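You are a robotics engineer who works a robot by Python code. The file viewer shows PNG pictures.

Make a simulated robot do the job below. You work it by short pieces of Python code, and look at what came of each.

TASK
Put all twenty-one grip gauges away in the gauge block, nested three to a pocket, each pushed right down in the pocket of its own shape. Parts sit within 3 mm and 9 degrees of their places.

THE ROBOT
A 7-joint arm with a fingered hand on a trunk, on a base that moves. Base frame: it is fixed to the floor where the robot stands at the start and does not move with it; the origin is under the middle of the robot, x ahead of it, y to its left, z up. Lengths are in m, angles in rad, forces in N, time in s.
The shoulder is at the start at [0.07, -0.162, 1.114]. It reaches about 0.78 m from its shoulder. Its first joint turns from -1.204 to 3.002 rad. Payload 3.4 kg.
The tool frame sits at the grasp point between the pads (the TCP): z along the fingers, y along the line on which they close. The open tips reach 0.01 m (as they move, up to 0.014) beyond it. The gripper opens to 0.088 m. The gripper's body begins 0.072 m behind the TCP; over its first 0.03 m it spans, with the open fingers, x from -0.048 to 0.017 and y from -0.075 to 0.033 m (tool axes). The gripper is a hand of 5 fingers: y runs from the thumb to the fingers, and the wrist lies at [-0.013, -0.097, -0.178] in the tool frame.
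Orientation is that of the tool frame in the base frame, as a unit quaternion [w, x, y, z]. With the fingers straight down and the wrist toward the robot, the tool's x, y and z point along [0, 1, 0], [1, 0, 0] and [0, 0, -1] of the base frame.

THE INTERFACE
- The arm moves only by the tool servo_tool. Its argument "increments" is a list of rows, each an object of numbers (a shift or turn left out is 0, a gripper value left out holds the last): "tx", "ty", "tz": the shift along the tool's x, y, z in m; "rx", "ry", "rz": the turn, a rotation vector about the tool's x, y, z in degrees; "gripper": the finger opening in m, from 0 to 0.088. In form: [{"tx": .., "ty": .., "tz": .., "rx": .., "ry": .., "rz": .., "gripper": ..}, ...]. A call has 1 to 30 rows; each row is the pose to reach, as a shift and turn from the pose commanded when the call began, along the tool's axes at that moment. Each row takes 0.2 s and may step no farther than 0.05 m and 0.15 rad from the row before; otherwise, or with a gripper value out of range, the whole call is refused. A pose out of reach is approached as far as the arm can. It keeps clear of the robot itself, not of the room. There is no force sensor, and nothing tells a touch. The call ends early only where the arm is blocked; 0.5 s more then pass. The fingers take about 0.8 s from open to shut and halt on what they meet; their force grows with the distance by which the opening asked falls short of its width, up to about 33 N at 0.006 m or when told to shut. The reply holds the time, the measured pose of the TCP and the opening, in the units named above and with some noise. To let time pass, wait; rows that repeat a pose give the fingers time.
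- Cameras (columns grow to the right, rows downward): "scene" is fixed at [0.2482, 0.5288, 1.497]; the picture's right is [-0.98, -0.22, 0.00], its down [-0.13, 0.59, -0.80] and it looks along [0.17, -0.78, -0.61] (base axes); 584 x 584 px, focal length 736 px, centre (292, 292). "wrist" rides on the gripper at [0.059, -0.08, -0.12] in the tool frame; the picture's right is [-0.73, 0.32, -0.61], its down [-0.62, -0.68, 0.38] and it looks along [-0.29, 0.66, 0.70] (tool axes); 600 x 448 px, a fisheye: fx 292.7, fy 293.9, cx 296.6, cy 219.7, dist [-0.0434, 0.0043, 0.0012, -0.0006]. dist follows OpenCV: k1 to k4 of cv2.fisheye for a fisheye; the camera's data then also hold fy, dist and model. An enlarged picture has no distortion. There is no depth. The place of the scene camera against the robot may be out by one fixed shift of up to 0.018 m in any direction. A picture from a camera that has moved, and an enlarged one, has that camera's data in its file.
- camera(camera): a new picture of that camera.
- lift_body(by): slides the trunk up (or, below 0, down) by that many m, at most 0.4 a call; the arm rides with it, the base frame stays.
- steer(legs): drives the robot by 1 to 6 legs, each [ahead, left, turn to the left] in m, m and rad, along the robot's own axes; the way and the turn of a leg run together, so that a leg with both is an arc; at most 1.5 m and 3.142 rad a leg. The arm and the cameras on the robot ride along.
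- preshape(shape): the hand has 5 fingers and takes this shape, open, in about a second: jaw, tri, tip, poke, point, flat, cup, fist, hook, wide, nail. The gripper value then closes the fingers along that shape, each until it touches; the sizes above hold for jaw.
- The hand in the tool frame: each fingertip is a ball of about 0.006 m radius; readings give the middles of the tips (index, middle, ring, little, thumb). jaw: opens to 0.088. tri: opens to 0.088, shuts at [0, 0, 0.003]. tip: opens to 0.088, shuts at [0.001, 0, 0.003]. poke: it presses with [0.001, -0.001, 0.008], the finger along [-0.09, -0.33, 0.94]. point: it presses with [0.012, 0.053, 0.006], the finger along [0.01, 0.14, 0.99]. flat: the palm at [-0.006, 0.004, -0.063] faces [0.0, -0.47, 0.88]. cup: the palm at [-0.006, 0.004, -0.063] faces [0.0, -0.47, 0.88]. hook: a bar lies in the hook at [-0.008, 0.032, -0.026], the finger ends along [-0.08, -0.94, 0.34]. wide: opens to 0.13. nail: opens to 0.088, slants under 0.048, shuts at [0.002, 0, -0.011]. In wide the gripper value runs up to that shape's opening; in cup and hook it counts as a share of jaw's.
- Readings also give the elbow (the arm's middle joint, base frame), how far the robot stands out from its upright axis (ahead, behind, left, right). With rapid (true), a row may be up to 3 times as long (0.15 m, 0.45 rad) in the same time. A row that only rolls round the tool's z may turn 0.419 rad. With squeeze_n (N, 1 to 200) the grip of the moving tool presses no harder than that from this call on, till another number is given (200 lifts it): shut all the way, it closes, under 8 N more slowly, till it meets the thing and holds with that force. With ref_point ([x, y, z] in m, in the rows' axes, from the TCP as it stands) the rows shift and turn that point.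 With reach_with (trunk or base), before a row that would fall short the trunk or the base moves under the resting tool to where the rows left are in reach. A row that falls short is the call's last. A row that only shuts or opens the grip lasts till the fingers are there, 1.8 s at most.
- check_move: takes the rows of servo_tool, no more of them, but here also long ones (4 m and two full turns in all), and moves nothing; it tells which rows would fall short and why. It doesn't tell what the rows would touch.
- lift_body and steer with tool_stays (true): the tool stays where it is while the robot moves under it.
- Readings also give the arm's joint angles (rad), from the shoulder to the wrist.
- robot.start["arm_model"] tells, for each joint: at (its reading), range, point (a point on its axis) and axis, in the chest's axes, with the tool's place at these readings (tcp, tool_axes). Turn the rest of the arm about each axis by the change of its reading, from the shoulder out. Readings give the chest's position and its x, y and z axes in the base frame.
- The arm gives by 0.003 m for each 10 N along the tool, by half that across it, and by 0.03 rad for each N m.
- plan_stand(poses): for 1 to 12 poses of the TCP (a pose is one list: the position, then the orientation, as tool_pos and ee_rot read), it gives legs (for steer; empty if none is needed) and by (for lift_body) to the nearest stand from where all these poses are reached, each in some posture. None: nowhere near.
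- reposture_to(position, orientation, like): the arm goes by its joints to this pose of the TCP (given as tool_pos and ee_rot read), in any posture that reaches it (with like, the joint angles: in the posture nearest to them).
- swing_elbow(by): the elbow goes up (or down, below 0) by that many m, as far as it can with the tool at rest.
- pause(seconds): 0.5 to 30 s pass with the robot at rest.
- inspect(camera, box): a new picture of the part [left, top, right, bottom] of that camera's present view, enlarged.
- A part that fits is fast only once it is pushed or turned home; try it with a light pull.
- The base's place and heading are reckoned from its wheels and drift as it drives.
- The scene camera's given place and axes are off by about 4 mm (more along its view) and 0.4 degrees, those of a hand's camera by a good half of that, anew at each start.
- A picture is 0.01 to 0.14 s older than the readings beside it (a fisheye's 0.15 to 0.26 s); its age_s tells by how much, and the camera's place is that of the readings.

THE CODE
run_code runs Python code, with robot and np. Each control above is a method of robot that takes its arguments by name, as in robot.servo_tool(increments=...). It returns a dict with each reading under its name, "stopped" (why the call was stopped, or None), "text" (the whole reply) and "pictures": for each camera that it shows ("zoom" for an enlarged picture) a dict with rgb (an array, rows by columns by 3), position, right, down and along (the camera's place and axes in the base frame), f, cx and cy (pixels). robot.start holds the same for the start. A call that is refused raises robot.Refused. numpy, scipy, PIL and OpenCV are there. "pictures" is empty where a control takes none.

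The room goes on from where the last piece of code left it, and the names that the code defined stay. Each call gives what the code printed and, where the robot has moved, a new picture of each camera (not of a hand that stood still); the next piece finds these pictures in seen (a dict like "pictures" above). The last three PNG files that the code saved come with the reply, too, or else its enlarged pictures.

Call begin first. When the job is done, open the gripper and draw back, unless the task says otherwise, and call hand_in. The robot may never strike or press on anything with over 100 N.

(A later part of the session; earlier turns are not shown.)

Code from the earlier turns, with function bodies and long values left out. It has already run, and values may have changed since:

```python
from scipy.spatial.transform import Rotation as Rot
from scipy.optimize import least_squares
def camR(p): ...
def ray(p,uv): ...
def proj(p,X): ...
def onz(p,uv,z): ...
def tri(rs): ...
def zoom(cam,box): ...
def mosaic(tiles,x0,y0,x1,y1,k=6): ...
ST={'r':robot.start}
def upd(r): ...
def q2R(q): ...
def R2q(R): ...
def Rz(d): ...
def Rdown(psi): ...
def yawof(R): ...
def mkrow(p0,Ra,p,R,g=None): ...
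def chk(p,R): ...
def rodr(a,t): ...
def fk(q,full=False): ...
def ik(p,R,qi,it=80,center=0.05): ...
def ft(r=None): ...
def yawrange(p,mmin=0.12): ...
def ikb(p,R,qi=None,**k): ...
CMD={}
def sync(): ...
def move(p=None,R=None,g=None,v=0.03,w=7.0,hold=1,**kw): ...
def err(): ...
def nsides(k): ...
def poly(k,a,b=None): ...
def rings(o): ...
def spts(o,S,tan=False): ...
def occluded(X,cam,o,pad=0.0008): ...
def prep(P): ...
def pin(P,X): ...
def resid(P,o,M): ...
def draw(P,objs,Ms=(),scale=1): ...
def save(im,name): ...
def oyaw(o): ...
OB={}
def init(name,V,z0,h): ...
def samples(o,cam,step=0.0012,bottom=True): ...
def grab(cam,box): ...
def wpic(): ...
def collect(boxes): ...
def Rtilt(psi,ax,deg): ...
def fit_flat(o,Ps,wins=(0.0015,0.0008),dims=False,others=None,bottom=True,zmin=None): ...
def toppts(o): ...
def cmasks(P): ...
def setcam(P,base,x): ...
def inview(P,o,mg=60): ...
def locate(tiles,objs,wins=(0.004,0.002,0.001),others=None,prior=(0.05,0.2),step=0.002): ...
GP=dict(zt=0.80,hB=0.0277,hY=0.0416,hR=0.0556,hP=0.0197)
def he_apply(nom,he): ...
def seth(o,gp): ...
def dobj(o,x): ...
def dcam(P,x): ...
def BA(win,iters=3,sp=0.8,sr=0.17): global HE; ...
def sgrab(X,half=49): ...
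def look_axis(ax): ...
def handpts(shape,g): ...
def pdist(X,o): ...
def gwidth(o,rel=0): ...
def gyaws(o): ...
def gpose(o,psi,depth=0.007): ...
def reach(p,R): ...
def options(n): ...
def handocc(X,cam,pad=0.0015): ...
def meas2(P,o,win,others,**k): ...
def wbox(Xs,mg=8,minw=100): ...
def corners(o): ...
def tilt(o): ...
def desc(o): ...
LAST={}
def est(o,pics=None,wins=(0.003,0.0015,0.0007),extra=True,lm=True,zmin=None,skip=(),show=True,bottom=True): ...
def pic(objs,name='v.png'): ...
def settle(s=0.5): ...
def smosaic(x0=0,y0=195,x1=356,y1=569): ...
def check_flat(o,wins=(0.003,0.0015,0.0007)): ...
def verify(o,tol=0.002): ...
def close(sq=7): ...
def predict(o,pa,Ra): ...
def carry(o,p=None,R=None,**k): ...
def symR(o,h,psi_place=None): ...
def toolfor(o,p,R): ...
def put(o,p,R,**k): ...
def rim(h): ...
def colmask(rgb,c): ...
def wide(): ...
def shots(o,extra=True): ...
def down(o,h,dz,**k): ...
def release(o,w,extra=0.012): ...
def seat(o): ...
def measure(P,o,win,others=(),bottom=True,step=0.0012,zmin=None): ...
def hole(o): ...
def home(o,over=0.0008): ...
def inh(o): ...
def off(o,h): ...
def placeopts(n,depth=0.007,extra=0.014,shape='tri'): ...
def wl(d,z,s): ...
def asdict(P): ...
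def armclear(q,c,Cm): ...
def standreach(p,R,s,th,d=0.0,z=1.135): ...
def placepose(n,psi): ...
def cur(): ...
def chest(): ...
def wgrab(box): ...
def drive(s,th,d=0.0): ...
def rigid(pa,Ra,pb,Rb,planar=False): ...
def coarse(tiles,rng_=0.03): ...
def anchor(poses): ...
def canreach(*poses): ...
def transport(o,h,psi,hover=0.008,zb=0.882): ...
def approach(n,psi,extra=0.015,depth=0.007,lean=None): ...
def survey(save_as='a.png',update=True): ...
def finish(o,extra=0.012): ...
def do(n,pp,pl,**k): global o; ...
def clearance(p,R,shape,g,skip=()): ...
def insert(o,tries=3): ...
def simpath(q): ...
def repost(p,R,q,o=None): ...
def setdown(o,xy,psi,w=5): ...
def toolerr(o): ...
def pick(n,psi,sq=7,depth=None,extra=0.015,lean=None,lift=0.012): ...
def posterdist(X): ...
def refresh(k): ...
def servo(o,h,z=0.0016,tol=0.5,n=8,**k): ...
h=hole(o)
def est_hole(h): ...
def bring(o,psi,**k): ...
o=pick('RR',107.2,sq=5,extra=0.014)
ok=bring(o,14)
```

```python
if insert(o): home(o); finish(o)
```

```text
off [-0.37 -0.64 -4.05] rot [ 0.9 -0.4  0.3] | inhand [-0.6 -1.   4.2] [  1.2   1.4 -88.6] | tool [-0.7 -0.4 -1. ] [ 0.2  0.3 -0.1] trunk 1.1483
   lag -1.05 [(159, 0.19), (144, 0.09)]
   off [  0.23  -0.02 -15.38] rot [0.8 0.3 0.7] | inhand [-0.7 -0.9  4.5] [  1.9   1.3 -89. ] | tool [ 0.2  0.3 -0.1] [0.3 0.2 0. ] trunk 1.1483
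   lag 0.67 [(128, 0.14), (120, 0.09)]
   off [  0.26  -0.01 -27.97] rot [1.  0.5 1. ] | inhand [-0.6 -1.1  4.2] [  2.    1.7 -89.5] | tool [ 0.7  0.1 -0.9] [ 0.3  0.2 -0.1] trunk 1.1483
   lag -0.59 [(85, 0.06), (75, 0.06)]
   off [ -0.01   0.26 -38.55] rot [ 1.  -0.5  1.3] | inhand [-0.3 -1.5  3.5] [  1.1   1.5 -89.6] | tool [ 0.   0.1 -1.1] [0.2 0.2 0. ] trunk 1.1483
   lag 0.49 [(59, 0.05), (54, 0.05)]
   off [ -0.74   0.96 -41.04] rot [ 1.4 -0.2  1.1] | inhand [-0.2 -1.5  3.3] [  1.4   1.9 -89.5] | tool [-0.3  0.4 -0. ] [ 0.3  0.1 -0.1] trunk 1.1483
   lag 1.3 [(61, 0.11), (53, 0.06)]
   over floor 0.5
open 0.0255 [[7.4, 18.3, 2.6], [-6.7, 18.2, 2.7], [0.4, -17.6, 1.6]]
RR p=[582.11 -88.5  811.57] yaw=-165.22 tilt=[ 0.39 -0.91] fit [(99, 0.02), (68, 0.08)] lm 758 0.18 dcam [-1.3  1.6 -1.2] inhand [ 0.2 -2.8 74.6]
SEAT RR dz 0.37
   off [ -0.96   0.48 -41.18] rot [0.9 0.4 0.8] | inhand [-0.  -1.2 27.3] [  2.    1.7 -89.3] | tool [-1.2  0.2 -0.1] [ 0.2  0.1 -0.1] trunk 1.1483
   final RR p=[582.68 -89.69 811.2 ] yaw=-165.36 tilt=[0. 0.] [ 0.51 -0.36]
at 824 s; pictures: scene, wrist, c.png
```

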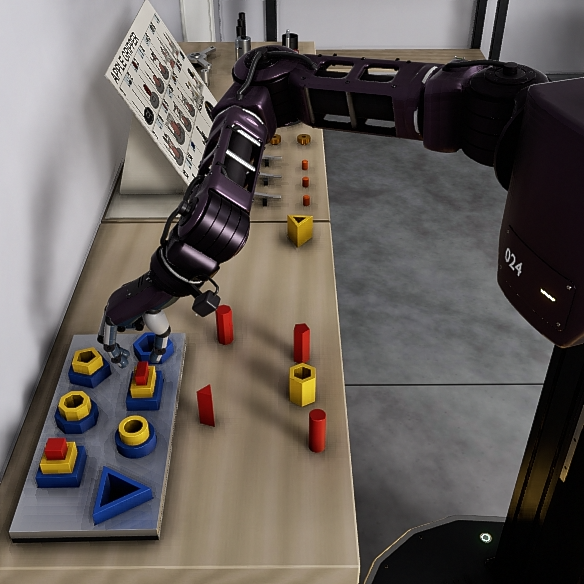

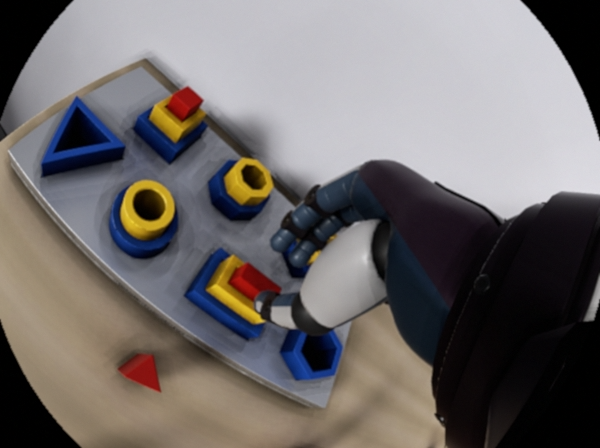

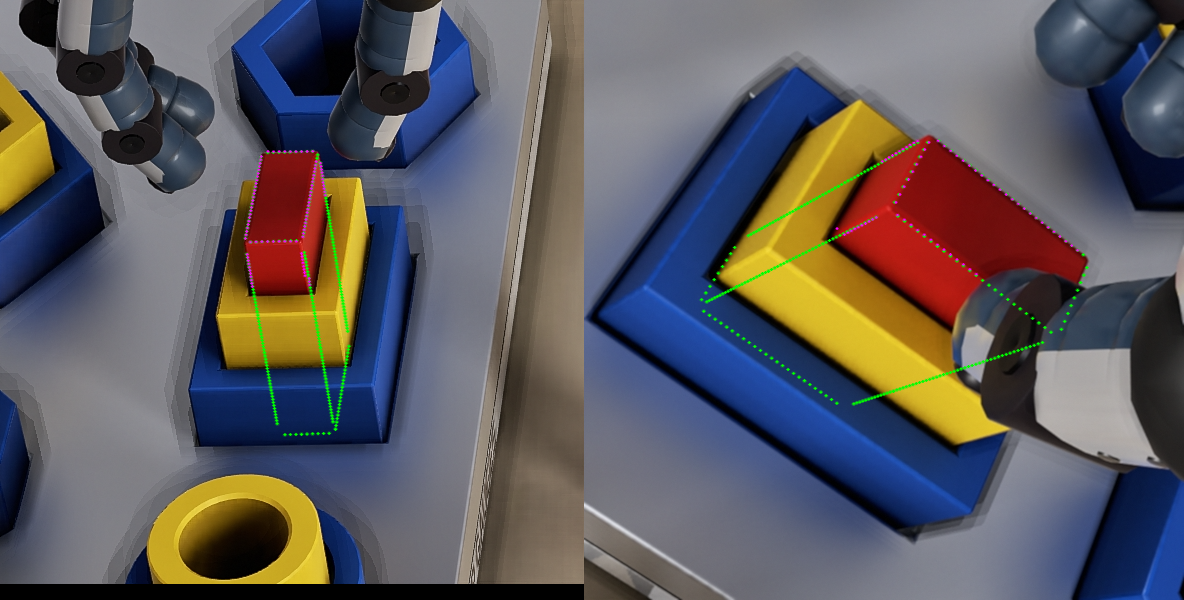

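```python
move(CMD['p']+[0,0,0.04],v=0.015); move([0.58,-0.12,0.99],Rdown(45))
drive(-0.08,13,-0.045)
anchor([([0.53,-0.12,0.95],Rdown(30)),([0.57,-0.03,0.95],Rdown(20)),([0.50,-0.05,0.94],Rdown(55)),([0.47,-0.22,0.94],Rdown(40))])
for n in ['Y3','Y6','R3','R5','R6','R8']: options(n)
```

```text
[[-0.0063891373093393905, 0.12264877435744585, 0.0], [0.0, 0.0, -0.31687246559156973]]
clock: 829.2
tool_pos: [0.5036, -0.1857, 0.9889]
ee_rot: [0.0, 0.522, 0.853, 0.0]
gripper_width: 0.0251
shape: tri
fingertips: [[0.0074, 0.0183, 0.0026], [-0.0067, 0.0182, 0.0027], [-0.0213, -0.0057, -0.0475], [-0.0301, -0.0074, -0.0517], [0.0004, -0.0176, 0.0016]]
joint angles: [1.676, 1.185, -1.627, 2.063, 1.203, -1.084, 0.745]
elbow: [0.2829, -0.4616, 1.1608]
trunk travel left (down, up): [-0.634, 0.306]
robot x, y, heading: [-0.0258, -0.0862, 0.237]
stands out: [0.545, 0.261, 0.261, 0.504]
chest position: [-0.0279, -0.0886, 1.148]
chest axes: [[0.9719, 0.2352, -0.0008], [-0.2352, 0.9719, 0.0019], [0.0013, -0.0017, 1.0]]
(1425, 0.16571590425896146) [2. 4. 0.] [ 0.4  2.2 -1.1] [0.1  0.03 0.22]
(1256, 0.17890630075286645) [-1.  1.  0.] [-0.7  1.8  0. ] [-0.01  0.14  0.23]
(352, 0.23775772750835067) [3.3 3.9 0. ] [-10.7   2.9   0.6] [-0.71 -5.44  0.35]
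(765, 0.15488137019863665) [1.1 1.5 0. ] [ 1.3  1.1 -1.8] [ 0.38 -0.    0.21]
rigid [-2.43  1.99 -0.57  0.    0.    0.33] rms 8.73
rigid [-2.24  2.68 -0.42  0.17 -1.32  0.29] rms 7.38
{'R': array([[ 1.    ,  0.0074,  0.    ],
       [-0.0074,  1.    ,  0.    ],
       [ 0.    ,  0.    ,  1.    ]]), 't': array([-0.0007, -0.    , -0.0002])} (array([0.7, 0.1, 0.7]), array([ 0.09,  1.07, -0.1 ]))
Y3: [-24 w31 ((101.5), 'R6') r0.77] [96 w31 ((97.6), 'R6') r-1] 
Y6: [-48 w33 ((16.5), 'R5') r0.0] [12 w33 ((26.5), 'R5') r0.05] [72 w33 ((27.9), 'R5') r0.36] 
R3: [23 w11 ((32.3), 'BR') r0.31] 
R5: [-33 w17 ((34.5), 'Y6') r-1] [39 w17 ((35.3), 'Y6') r0.24] [111 w17 ((20.9), 'Y6') r0.27] 
R6: [-60 w20 ((34.6), 'poster') r0.22] [0 w20 ((36.0), 'poster') r0.63] [60 w20 ((46.0), 'poster') r-1] [120 w20 ((41.2), 'poster') r-1] 
R8: [-54 w21 ((73.4), 'B6') r-1] [-9 w21 ((56.7), 'B6') r0.19] [36 w21 ((47.4), 'B6') r0.61] [81 w21 ((48.1), 'B6') r0.36] [126 w21 ((58.9), 'B6') r-1]
at 843 s; pictures: scene, wrist, 1422_zoom.png, 1423_zoom.png, 1424_zoom.png
```

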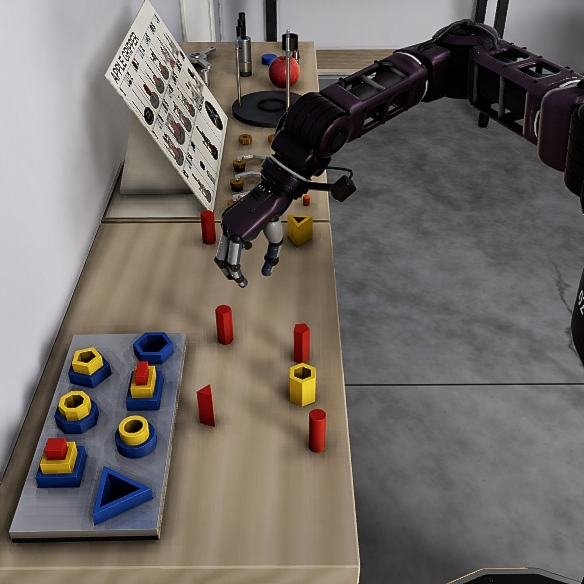

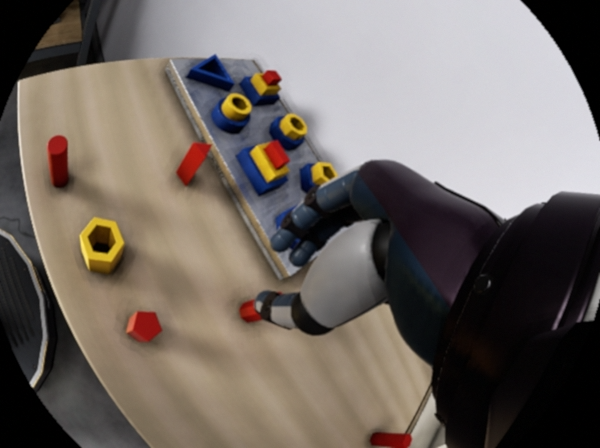

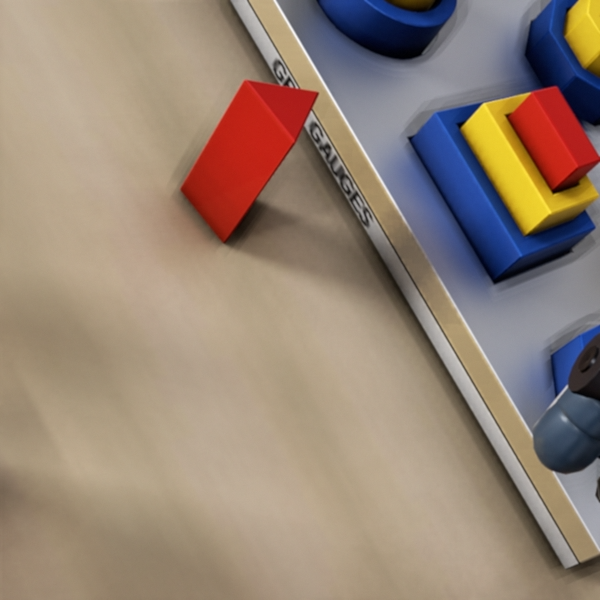

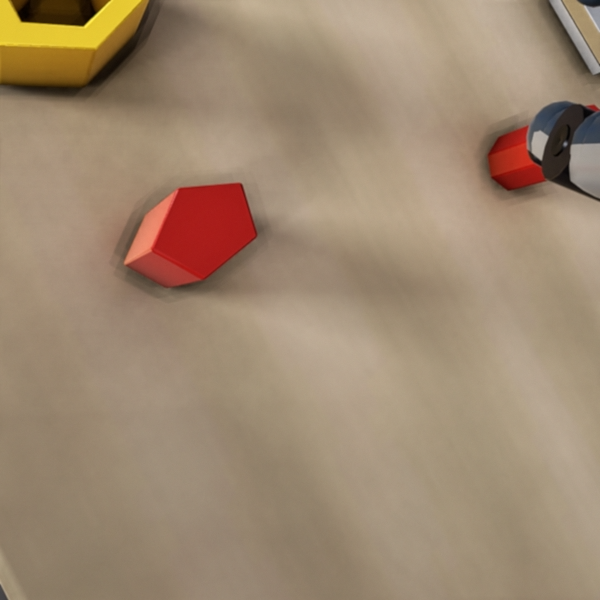

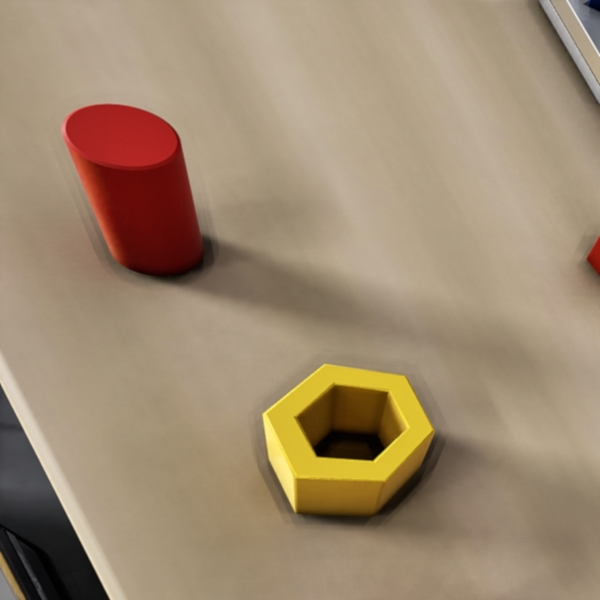

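```python
sync()
anchor([([0.47,-0.22,0.95],Rdown(35)),([0.53,-0.12,0.95],Rdown(25)),([0.57,-0.03,0.95],Rdown(15)),([0.56,-0.2,0.94],Rdown(10)),([0.6,-0.15,0.95],Rdown(40))])
```

```text
(889, 0.1687905312218124) [4.5 0.5 0. ] [ 3.1 -0.1 -0.6] [ 0.11  0.02 -0.17]
(1371, 0.15798661707545997) [5.3 3.  0. ] [1.8 0.6 0.1] [ 0.15  0.09 -0.09]
(1265, 0.16298521416266729) [ 1.5 -1.5  0. ] [ 2.4 -0.3  1.6] [ 0.24  0.15 -0.12]
(1248, 0.15764512278732679) [4.5 0.  0. ] [ 3.5 -0.1  0.5] [ 0.16  0.03 -0.03]
(1621, 0.19048119012421788) [ 3.  -0.7  0. ] [1.8 0.3 0. ] [ 0.01  0.   -0.12]
rigid [ 2.53  0.08  0.31  0.    0.   -0.09] rms 0.81
rigid [ 0.55 -0.27 -0.91  0.01  0.22  0.17] rms 1.08
{'R': array([[ 1.    ,  0.0089,  0.    ],
       [-0.0089,  1.    ,  0.    ],
       [ 0.    ,  0.    ,  1.    ]]), 't': array([0.002 , 0.0008, 0.0001])} (array([-0.5, -0.3,  1. ]), array([-0.02,  0.03, -0.07]))
at 856 s; pictures: scene, wrist, 1448_zoom.png, 1449_zoom.png, 1450_zoom.png
```

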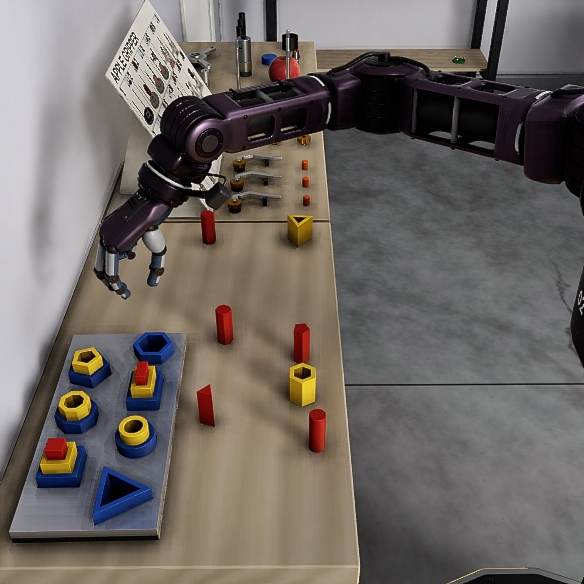

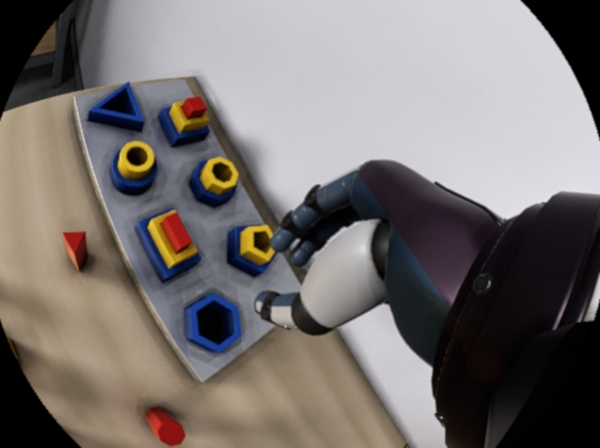

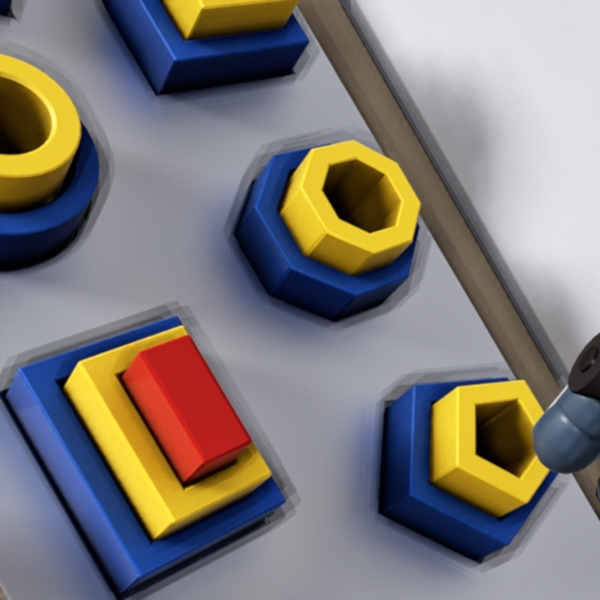

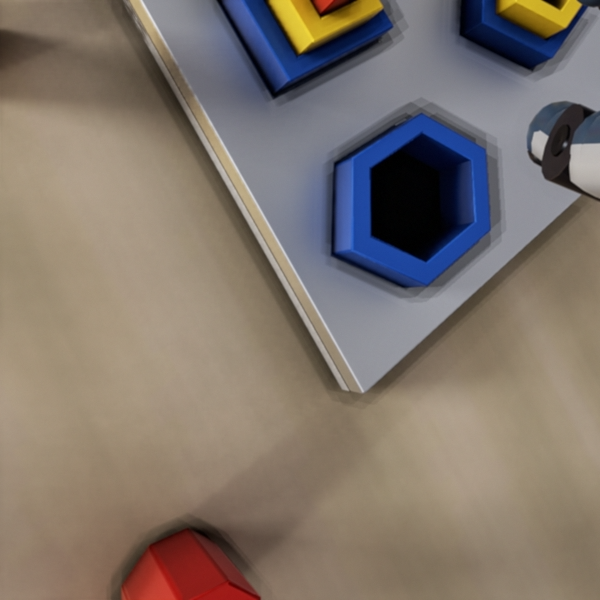

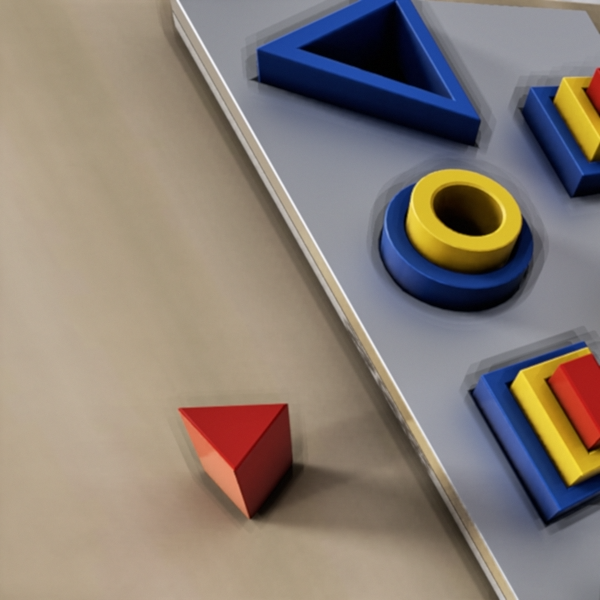

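```python
def do(n,pp,pl,**k):
    global o
    o=pick(n,pp,**k); refresh(n[1]); ok=bring(o,pl); print(ok)
    if insert(o): home(o); finish(o)
    else: raise RuntimeError('not inserted')
placeopts('Y6')
do('Y6',71.6,44,sq=6)
```

```text
Y6 place: [-15 w33 ((34.6), 'BR') r0.21] [45 w33 ((24.2), 'B5') r0.56] 
clear (np.float64(27.8), 'R5') reach 0.36 arm 0.321
err (array([ 2.7, -0.6,  1.1]), array([-0.23,  0.04, -0.05])) arm 0.318
verify Y6 248 319 0.07 [ 0.1 -0. ] -0.7
toolerr [2.4 0.  2. ]
grip 0.0296 [[7.2, 19.9, 2.5], [-6.5, 20.4, 1.9], [0.1, -21.9, 2.5]]
Y6 p=[ 393.22 -151.05  812.44] yaw=11.97 tilt=[-0.17 -0.12] fit [(190, 0.03), (210, 0.05)] lm 106 0.07 dcam [0.6 0.  0.1] inhand [-2.5 -0.1 37.6]
0.0296 [[7.2, 19.9, 2.5], [-6.5, 20.4, 1.9], [0.1, -21.9, 2.5]] (array([-2.8083, -1.2817,  3.6359]), array([ -0.5032,  -0.1119, 149.5513]))
refresh B6 295 0.08 [-0.02 -0.01] -0.1
place yaw 44.2 reach 0.48
Y6 p=[ 601.08 -167.37  846.7 ] yaw=-18.28 tilt=[0.57 0.56] fit [(294, 0.03), (203, 0.07)] lm 535 0.22 dcam [0.  0.3 0.1] inhand [-3.8 -0.5 38.5]
   hole shift [-0.02 -0.08 -0.18] 0.07 [209, 133] 0.12
   off [ 0.01 -0.11  8.29] rot [-0.6  0.6 -2.9] | inhand [-3.5 -0.9  3.6] [  0.4  -0.  152.4] | tool [ 0.2 -0.4  0.8] [-0.2  0.1 -0.1] trunk 1.1481
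   off [-0.11  0.79  3.64] rot [ 1.5  0.9 -3.4] | inhand [-4.  -1.3  3.8] [  0.1   1.5 155.9] | tool [0.4 0.1 1.6] [-0.  0. -0.] trunk 1.1481
   off [ 0.63 -0.01  2.69] rot [ 0.2  0.3 -1.8] | inhand [-4.3 -1.2  3.4] [  0.6   0.2 154.2] | tool [0.6 0.7 1.4] [-0.  0. -0.] trunk 1.1481
   off [0.64 0.1  1.71] rot [ 0.2  0.2 -0.3] | inhand [-4.2 -1.4  3.2] [  0.6   0.2 154.3] | tool [1.1 0.8 0.8] [-0.   0.  -0.3] trunk 1.1481
   off [0.55 0.19 0.87] rot [ 0.3  0.3 -0.3] | inhand [-4.4 -0.9  4. ] [  0.6   0.2 154.2] | tool [0.9 0.7 0.8] [ 0.   0.1 -0.4] trunk 1.1481
   off [0.54 0.17 0.87] rot [ 0.3  0.3 -0.3] | inhand [-4.4 -0.9  3.9] [  0.6   0.2 154.2] | tool [1.2 0.8 0.4] [ 0.   0.1 -0.4] trunk 1.1481
   off [-0.35 -0.9   2.07] rot [ 0.2  0.3 -0.3] | inhand [-4.5 -0.8  4.1] [  0.6   0.2 154.3] | tool [ 0.5 -0.1  1.3] [-0.1  0.1 -0.3] trunk 1.1481
   off [-0.6   0.04  1.05] rot [ 0.3  0.3 -0.3] | inhand [-4.5 -0.7  4.2] [  0.7   0.2 154.3] | tool [-0.   0.2  0.7] [ 0.1  0.  -0.4] trunk 1.1481
   off [-0.76  0.2   2.32] rot [ 0.2  0.2 -0.4] | inhand [-4.4 -1.1  3.6] [  0.6   0.1 154.4] | tool [-0.2  0.6  1.1] [-0.   0.1 -0.3] trunk 1.1481
   off [-0.78  0.14  1.31] rot [ 0.3  0.2 -0.3] | inhand [-4.3 -1.2  3.5] [  0.6   0.1 154.3] | tool [-0.5  0.7  0.3] [ 0.1  0.1 -0.3] trunk 1.1481
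False
   off [ 0.19 -0.46 -2.77] rot [ 0.4  0.5 -0.2] | inhand [-4.3 -1.3  3.4] [  0.6   0.4 154.1] | tool [0.7 0.1 0.4] [-0.1  0.1 -0.4] trunk 1.1481
   lag 0.23 [(232, 0.06), (165, 0.1)]
   off [ -0.43  -0.39 -14.34] rot [ 0.4  0.6 -0.6] | inhand [-4.3 -1.3  3.3] [  0.7   0.5 154.6] | tool [0.1 0.1 0.8] [ 0.1  0.  -0.4] trunk 1.1481
   lag 0.43 [(190, 0.06), (140, 0.09)]
   off [  0.32   0.71 -26.1 ] rot [ 1.8  0.3 -1.4] | inhand [-4.2 -1.   4.3] [ -0.6   1.2 155.4] | tool [0.5 0.1 0.4] [ 0.   0.1 -0.4] trunk 1.1481
   lag -1.39 [(161, 0.07), (115, 0.07)]
   off [ -0.38  -0.18 -26.76] rot [ 1.2  0.1 -1.2] | inhand [-4.1 -0.9  3.7] [ -0.3   0.7 155.1] | tool [-0.2 -0.5  1.1] [-0.   0.1 -0.4] trunk 1.1481
   lag 1.25 [(159, 0.1), (109, 0.07)]
   over floor 0.45
open 0.0457 [[7.1, 28.8, 3.2], [-6.7, 29.2, 2.5], [-0.1, -29.0, 2.9]]
Y6 p=[ 600.51 -168.05  811.28] yaw=-16.49 tilt=[ 0.43 -0.17] fit [(184, 0.05), (155, 0.08)] lm 462 0.22 dcam [-0.2  0.3  0.2] inhand [-4.5 -0.9 61.4]
SEAT Y6 dz 0.08
   off [ -0.56  -0.79 -27.13] rot [ 0.2  0.4 -1.1] | inhand [-4.7 -0.9 27.4] [  0.7   0.3 155.1] | tool [-0.8 -0.4  0.4] [-0.   0.1 -0.4] trunk 1.1481
   final Y6 p=[ 600.86 -168.24  811.2 ] yaw=-16.36 tilt=[0. 0.] [-0.31 -1.22]
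at 902 s; pictures: scene, wrist, a.png, c.png
```

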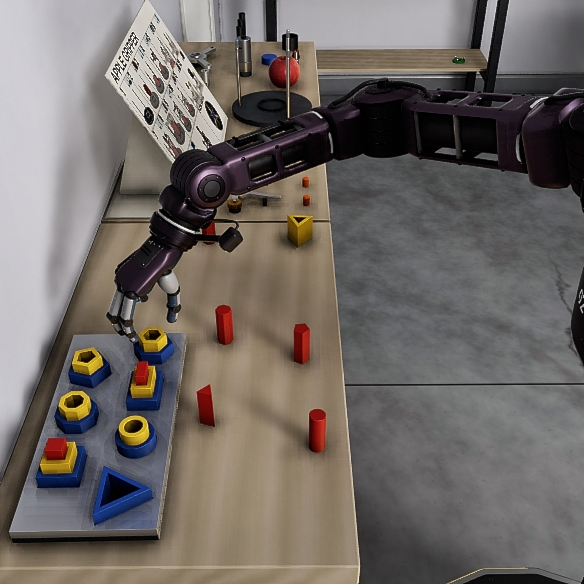

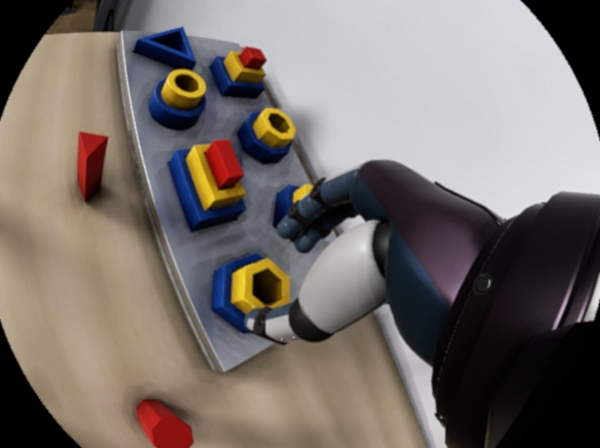

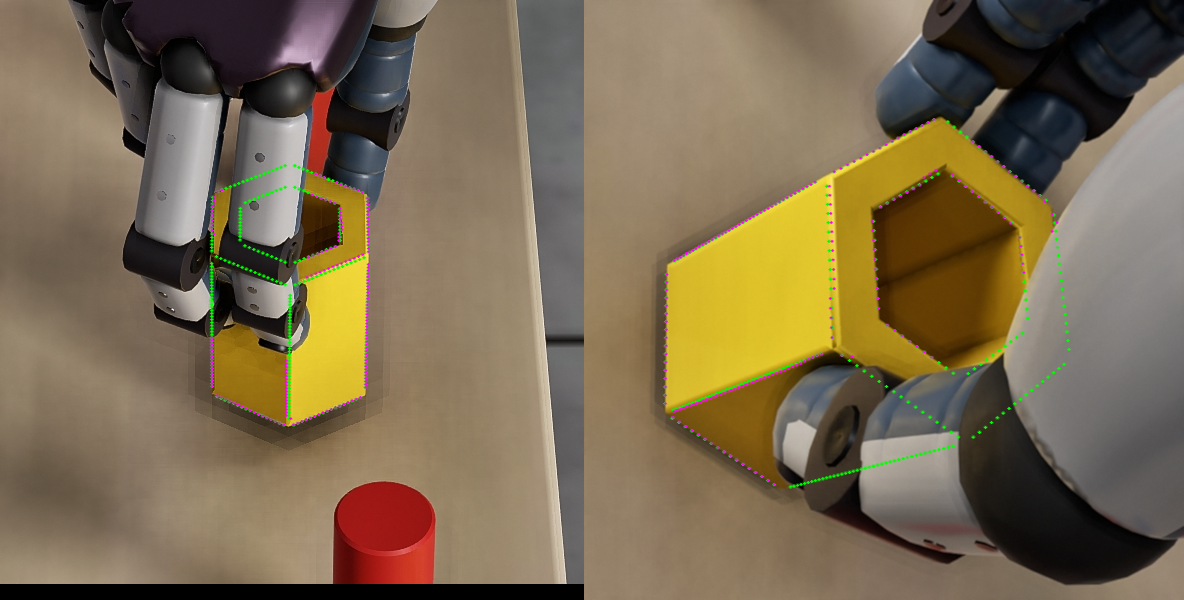

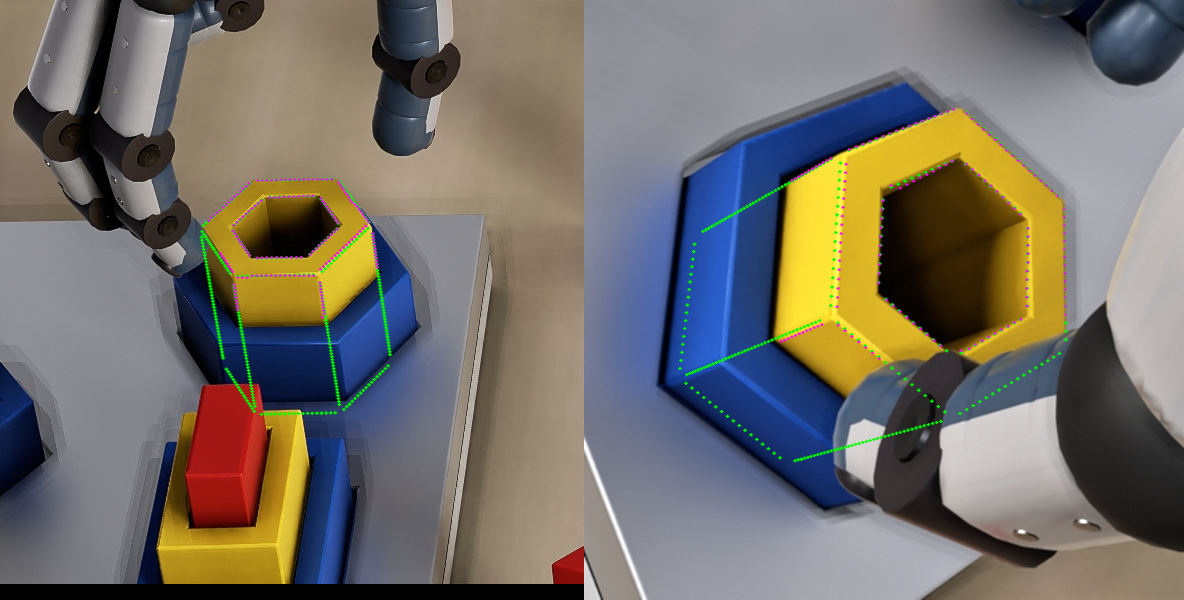

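```python
def pick(n,psi,sq=7,depth=None,extra=0.015,lean=None,lift=0.012):
    depth=depth or (0.007 if n[0]=='B' else 0.0068)
    o=OB[n]; p,R,w=approach(n,psi,extra,depth,lean); o['gw']=w
    e=toolerr(o); print('toolerr',np.round(e*1000,1)); assert np.linalg.norm(e)<0.005
    want=p+R@np.array([0,0.001,0]); move(want-0.7*e,v=0.008); settle(0.8)
    for i in range(3):
        e=toolerr(o)+CMD['p']-want; et=R.T@e*1000; print('  centre',np.round(et,1))
        if abs(et[0])<0.8 and abs(et[1])<1.2 and abs(et[2])<1.3: break
        move(CMD['p']-0.7*e); settle(0.8)
    close(sq)
    carry(o,CMD['p']+[0,0,lift],v=0.005); settle(); est(o,wins=(0.004,0.002,0.001,0.0006)); pic([o],'a.png'); print(ST['r']['gripper_width'],ft()[[0,1,4]].tolist(),inh(o)[:2])
    if o['p'][2]<GP['zt']+lift-0.004 or np.hypot(*tilt(o))>6: raise RuntimeError('bad grip')
    return o
placeopts('Y3')
o=pick('Y3',-23.9,sq=5,extra=0.019); refresh('3'); print(ST['r']['joint angles'])
```

```text
Y3 place: [74 w31 ((28.7), 'BC') r0.5] 
clear (np.float64(100.3), 'R6') reach 0.79 arm 0.202
err (array([-0.3,  0.1,  1. ]), array([-0.07, -0.32,  0.14])) arm 0.216
verify Y3 364 386 0.03 [0.1 0.1] -0.1
toolerr [0.  0.9 0.8]
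  centre [-0.4 -0.2  0.1]
grip 0.0221 [[8.6, 16.5, 3.6], [-8.0, 16.9, 4.1], [0.2, -20.1, 2.3]]
Y3 p=[ 474.28 -513.51  814.43] yaw=35.63 tilt=[0.01 0.25] fit [(290, 0.03), (205, 0.06)] lm 0 None dcam [1.1 0.2 0.2] inhand [-0.2 -5.2 37.6]
0.0213 [[8.6, 16.5, 3.6], [-8.0, 16.9, 4.1], [0.2, -20.1, 2.3]] (array([ 0.8011, -3.8158,  3.2107]), array([ 0.1707, -0.381 , 30.5625]))
refresh B3 346 0.03 [-0.02 -0.04] 0.0
[1.052, 1.66, -1.511, 1.724, 0.883, -0.703, 1.14]
at 917 s; pictures: scene, wrist, a.png
```

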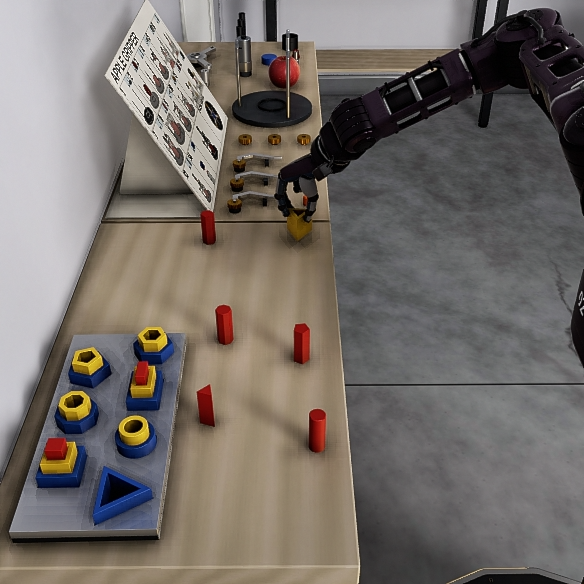

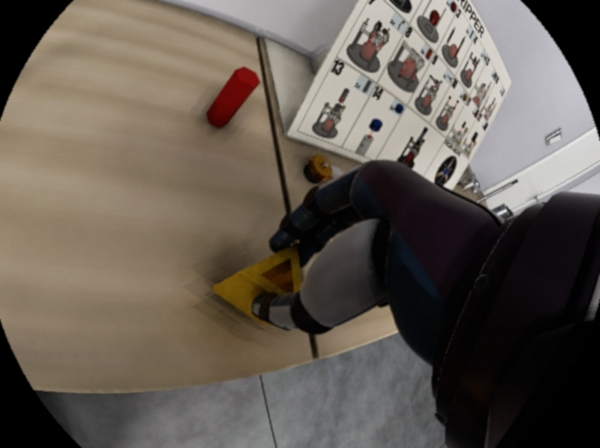

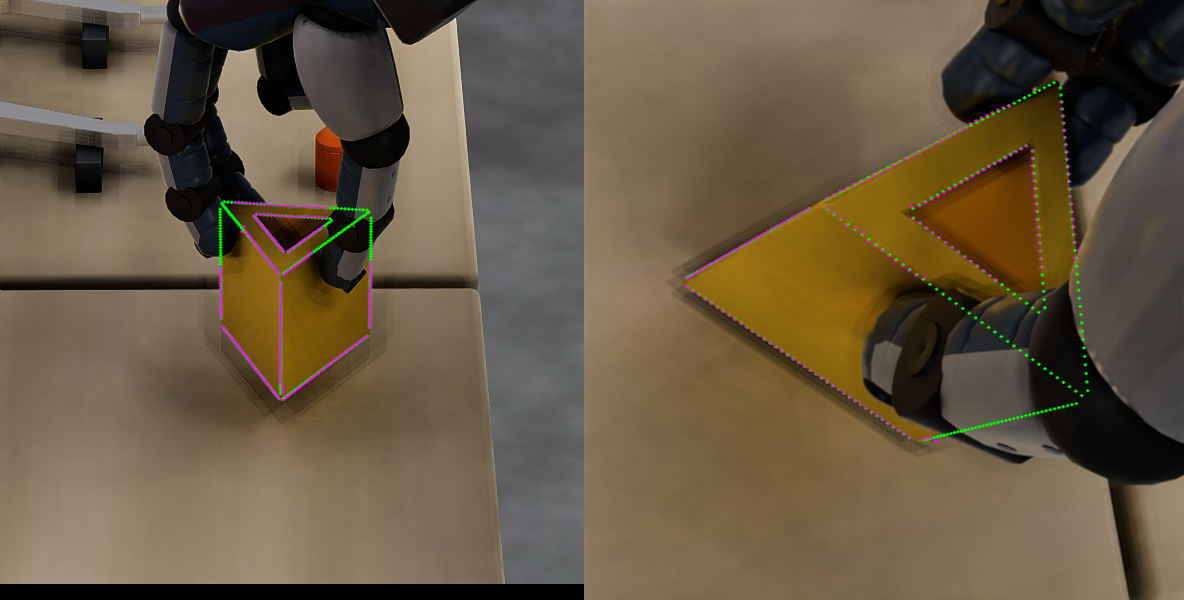

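```python
ok=bring(o,74); print(ok,ST['r']['gripper_width'])
if insert(o): home(o); finish(o,0.014)
```

```text
place yaw 74.4 reach 0.43
Y3 p=[554.39  66.69 844.27] yaw=134.27 tilt=[0.43 0.92] fit [(247, 0.05), (207, 0.04)] lm 251 0.13 dcam [ 0.5  0.3 -0.5] inhand [ 2.3 -3.4 38.6]
   hole shift [-0.05 -0.05  0.04] -0.12 [177, 236] 0.09
   off [ 1.5  -0.88  5.65] rot [-0.9  0.4  0.5] | inhand [ 0.8 -3.3  3.1] [ 0.6  0.  29.8] | tool [ 1.6 -0.4 -0.7] [-0.3 -0.  -0.3] trunk 1.1409
   off [0.36 0.22 2.78] rot [-0.1 -0.1  0. ] | inhand [ 0.7 -3.2  3.3] [ 0.6 -0.1 30. ] | tool [ 1.8 -0.3 -0.6] [-0.3 -0.  -0.1] trunk 1.1424
True 0.0213
   off [ 0.02  0.63 -2.18] rot [-0.1 -0.1 -0. ] | inhand [ 0.7 -3.   3.6] [ 0.6 -0.  29.8] | tool [ 1.3 -0.   0.4] [-0.4 -0.1 -0.3] trunk 1.1424
   lag 0.82 [(195, 0.06), (160, 0.05)]
   off [ -0.9    0.25 -15.38] rot [ 0.1 -0.2  0.2] | inhand [ 0.6 -3.   3.5] [ 0.5 -0.  29.7] | tool [ 0.3 -0.5 -0.9] [-0.4 -0.1 -0.2] trunk 1.1424
   lag -1.2 [(163, 0.08), (143, 0.06)]
   off [  0.5    0.22 -24.84] rot [ 0.4 -0.4  0.2] | inhand [ 0.7 -3.   3.3] [ 0.1 -0.2 29.6] | tool [ 1.7 -0.7 -1. ] [-0.3 -0.1 -0.3] trunk 1.1424
   lag 0.09 [(142, 0.09), (129, 0.06)]
   off [ -0.74   1.07 -27.48] rot [ 0.9 -0.7  0.3] | inhand [ 0.4 -2.5  3.9] [-0.3 -0.3 29.6] | tool [-0.2 -0.6  0.4] [-0.3 -0.1 -0.3] trunk 1.1424
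   lag 0.75 [(138, 0.09), (130, 0.07)]
   over floor -0.05
open 0.046 [[6.8, 29.0, 3.5], [-7.2, 28.9, 3.8], [-0.3, -30.4, 2.7]]
Y3 p=[552.37  68.44 810.75] yaw=134.20 tilt=[-0.64 -1.12] fit [(190, 0.07), (173, 0.06)] lm 142 0.12 dcam [-0.4 -0.7 -1. ] inhand [ 1.7 -2.4 61.1]
SEAT Y3 dz -0.45
   off [ -0.52   0.87 -27.88] rot [ 1.1 -0.6  0.4] | inhand [ 1.8 -3.2 27.1] [-0.5 -0.3 29.6] | tool [ 1.5 -0.9 -0.8] [-0.2 -0.  -0.1] trunk 1.1424
   final Y3 p=[551.69  68.11 811.2 ] yaw=134.05 tilt=[0. 0.] [-1.1  -0.07]
at 944 s; pictures: scene, wrist, c.png
```

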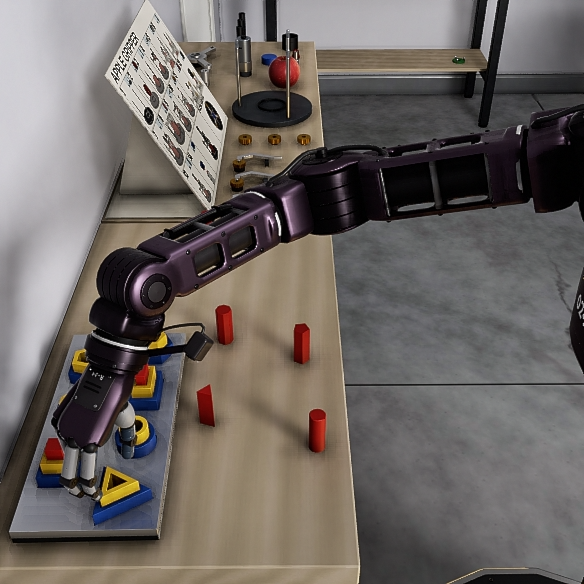

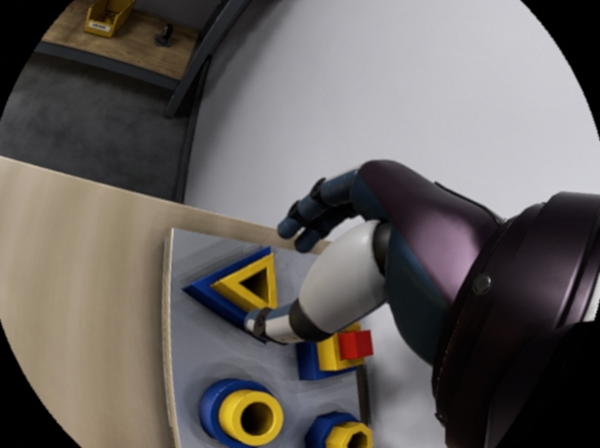

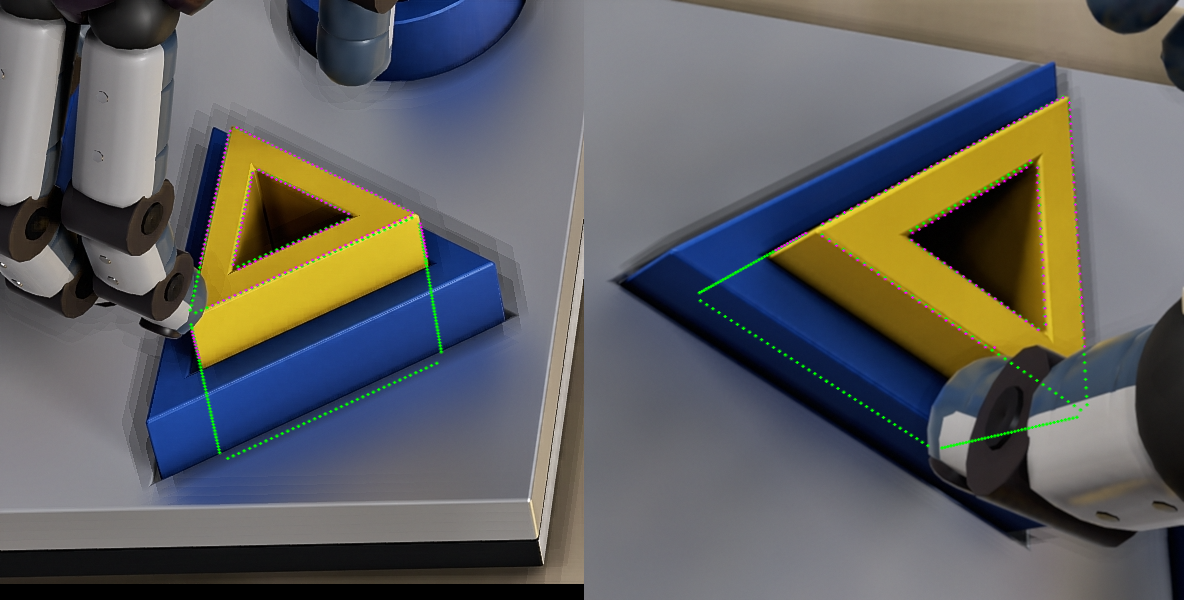

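```python
move(CMD['p']+[0,0,0.04],v=0.015)
placeopts('R8')
o=pick('R8',36.5,sq=5,extra=0.013); refresh('8')
```

```text
R8 place: [-31 w21 ((34.3), 'Y5') r0.13] [14 w21 ((29.1), 'wall') r0.41] [59 w21 ((26.4), 'wall') r0.45] 
clear (np.float64(47.4), 'B6') reach 0.61 arm 0.239
err (array([1.5, 1.4, 0.8]), array([-0.46,  0.11, -0.14])) arm 0.237
verify R8 346 347 0.08 [0.1 0.1] -1.0
toolerr [0.6 1.  2.4]
  centre [-0.5 -2.6 -0.6]
  centre [-1.2 -0.5 -0.1]
  centre [-0.1 -0.3 -0.2]
grip 0.0137 [[6.9, 13.8, 3.9], [-7.4, 13.6, 3.2], [-0.5, -13.5, 2.7]]
R8 p=[ 522.46 -235.85  813.74] yaw=-10.82 tilt=[0.97 3.07] fit [(284, 0.08), (217, 0.04)] lm 65 0.36 dcam [-0.5 -0.4 -0.6] inhand [ 0.2  0.6 49.2]
0.0137 [[6.9, 13.8, 3.9], [-7.4, 13.6, 3.2], [-0.5, -13.5, 2.7]] (array([0.6954, 0.7665, 1.5472]), array([  2.2538,  -1.6483, 137.1329]))
refresh B8 200 0.08 [ 0.1  -0.19] 0.1
refresh Y8 207 0.06 [-0.01 -0.06] -0.4
at 961 s; pictures: scene, wrist, a.png
```

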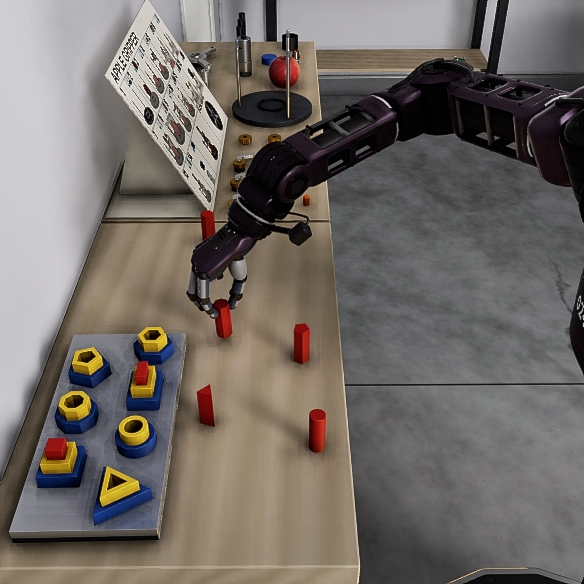

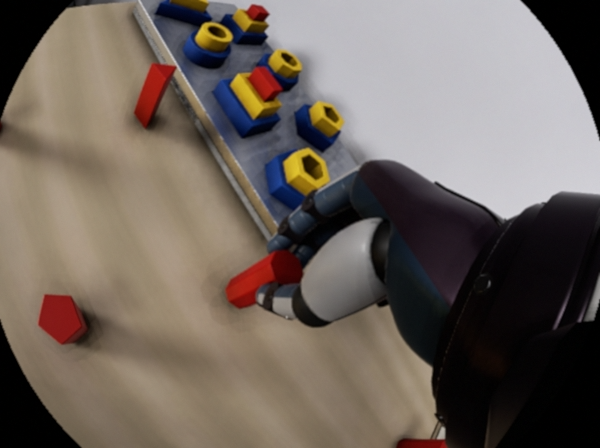

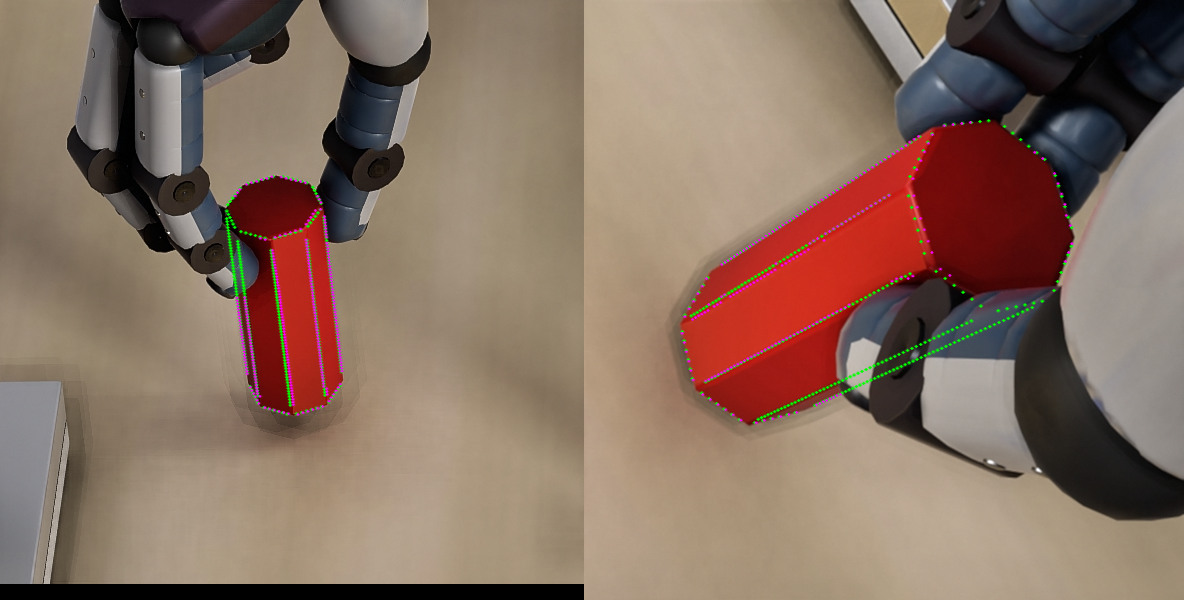

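```python
ok=bring(o,14); print(ok)
if insert(o): home(o,over=0.0003); finish(o)
```

```text
place yaw 16.0 reach 0.4
R8 p=[648.92 -29.92 859.3 ] yaw=-30.69 tilt=[-1.03 -3.39] fit [(290, 0.16), (208, 0.04)] lm 605 0.18 dcam [-1.4  0.4  0. ] inhand [ 1.6  0.7 50.4]
   hole shift [-0.09  0.11  0.2 ] 0.12 [163, 116] 0.12
   off [0.9  2.75 6.64] rot [ 3.4 -1.   0.4] | inhand [0.6 0.2 1.9] [  0.8   1.2 136.7] | tool [ 0.4 -0.2  0.1] [-0.1 -0.2 -0.1] trunk 1.1438
   off [-1.04 -1.11  2.61] rot [-0.5  1.2  0.7] | inhand [0.4 0.6 1.8] [  1.9   0.9 136. ] | tool [-0.2 -0.8 -0.4] [ 0.   0.  -0.1] trunk 1.1438
   off [-0.08 -0.74  1.77] rot [-0.6  1.1  0.5] | inhand [0.5 0.5 1.6] [  1.9   0.9 136.1] | tool [ 0.3 -1.  -0.9] [-0.1 -0.1 -0.2] trunk 1.1438
   off [-0.75  0.51  2.9 ] rot [-0.8  1.8 -1.5] | inhand [0.9 0.7 1.5] [  2.7   0.9 138.2] | tool [ 0.1 -0.5  0.2] [-0.1 -0.1 -0. ] trunk 1.1438
   off [ 0.83 -2.06  1.97] rot [-2.5 -0.3  0.4] | inhand [0.7 0.  1.6] [  2.   -1.3 136.3] | tool [ 1.  -0.6  0. ] [-0.3  0.  -0.1] trunk 1.1438
   off [ 0.54 -0.98  2.09] rot [-2.5 -0.1  0.7] | inhand [0.6 0.1 1.7] [  2.2  -1.3 136. ] | tool [ 1.  -0.6  0.5] [-0.2 -0.  -0.1] trunk 1.1438
   off [ 0.53 -0.68  2.62] rot [-0.7 -0.2  0.2] | inhand [0.5 0.3 2.1] [  2.2  -1.4 136.5] | tool [ 1.  -0.9  1.6] [-0.1 -0.2 -0.1] trunk 1.1438
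   off [-0.49 -0.76  1.83] rot [-0.7 -0.2  0.2] | inhand [0.5 0.2 1.9] [  2.2  -1.3 136.5] | tool [ 0.3 -1.3  1.3] [-0.1 -0.2 -0.1] trunk 1.1438
   off [-0.43  2.04  1.71] rot [ 1.2 -0.6 -1.2] | inhand [0.7 0.3 2.4] [  1.2   0.3 137.9] | tool [-0.3 -0.8  1.7] [-0.1 -0.1  0. ] trunk 1.1438
   off [-0.59  1.9   1.29] rot [2.7 0.  0.5] | inhand [0.6 0.4 1.9] [  1.4   2.  136.3] | tool [-0.3 -0.9  0.8] [-0.1 -0.2 -0. ] trunk 1.1438
False
   off [-1.46  3.39  0.16] rot [4.1 1.5 3. ] | inhand [0.4 0.8 1.3] [  2.7   3.6 133.6] | tool [-0.2 -0.5  3.3] [ 0.  -0.2 -0.1] trunk 1.1423
   lag 3.16 [(268, 0.1), (196, 0.16)]
   not in; lifting
   off [0.3  2.31 2.84] rot [ 2.3 -0.8 -1.4] | inhand [1.  0.  1.5] [  0.7   1.3 138.2] | tool [ 0.5 -0.5  0.1] [-0.1 -0.1  0.1] trunk 1.1427
   off [0.49 0.8  3.02] rot [ 1.6 -0.6  0. ] | inhand [0.7 0.3 1.6] [  1.2   0.8 136.8] | tool [0.6 0.1 1.1] [-0.1 -0.2  0. ] trunk 1.1427
   off [-0.05 -0.32  1.74] rot [ 0.4 -0.1 -0.5] | inhand [ 0.9 -0.   1. ] [  1.1   0.8 137.2] | tool [ 0.8 -0.8  0. ] [ 0.  -0.1 -0. ] trunk 1.1427
   off [ 0.16 -0.01 -2.56] rot [0.6 0.3 0.1] | inhand [0.8 0.2 1.2] [  1.5   1.1 136.6] | tool [ 1.1 -0.6  0.7] [ 0.  -0.1 -0.1] trunk 1.1427
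   lag 0.44 [(260, 0.15), (186, 0.04)]
   off [ -1.26   0.94 -14.81] rot [0.9 0.2 0.8] | inhand [0.6 0.6 1.8] [  1.2   1.3 136.1] | tool [-0.9  0.2  1. ] [-0.  -0.   0.1] trunk 1.1427
   lag -0.25 [(193, 0.18), (140, 0.04)]
   off [ -1.22   0.8  -26.65] rot [1.5 0.8 3.3] | inhand [0.8 0.3 1.3] [  1.7   2.  133.5] | tool [ 0.1 -0.6  0.6] [ 0.1 -0.  -0. ] trunk 1.1427
   lag 0.15 [(123, 0.13), (95, 0.08)]
   off [ -3.12   0.63 -37.43] rot [1.1 2.4 0.9] | inhand [ 1.4 -0.5  0.2] [  3.3   2.1 135.8] | tool [ 0.4 -0.8  0.7] [ 0.  -0.1  0.1] trunk 1.1427
   lag 1.22 [(74, 0.13), (71, 0.05)]
   off [ -2.21   1.13 -39.99] rot [1.8 1.9 1.4] | inhand [ 1.  -0.1  0.8] [  2.7   2.6 135.4] | tool [ 0.4 -0.6  3.1] [ 0.  -0.1  0. ] trunk 1.1437
   lag 1.76 [(66, 0.09), (66, 0.06)]
   over floor 1.46
open 0.0351 [[6.5, 21.6, 1.8], [-7.5, 22.1, 2.2], [0.0, -23.0, 1.6]]
R8 p=[646.16 -31.62 811.6 ] yaw=-31.89 tilt=[ 2.56 -0.99] fit [(102, 0.12), (87, 0.08)] lm 553 0.21 dcam [-1.7  0.8 -0.4] inhand [ 2.8 -0.3 70.6]
SEAT R8 dz 0.4
   off [ -1.86   1.06 -41.05] rot [ 1.   2.6 -0.7] | inhand [ 1.5  1.3 23.2] [  3.5   2.1 137.5] | tool [-0.5 -0.8  0.4] [-0.  -0.1  0. ] trunk 1.1434
   final R8 p=[648.2  -32.47 811.2 ] yaw=-29.82 tilt=[0. 0.] [-0.14 -0.54]
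at 1006 s; pictures: scene, wrist, b.png, c.png
```

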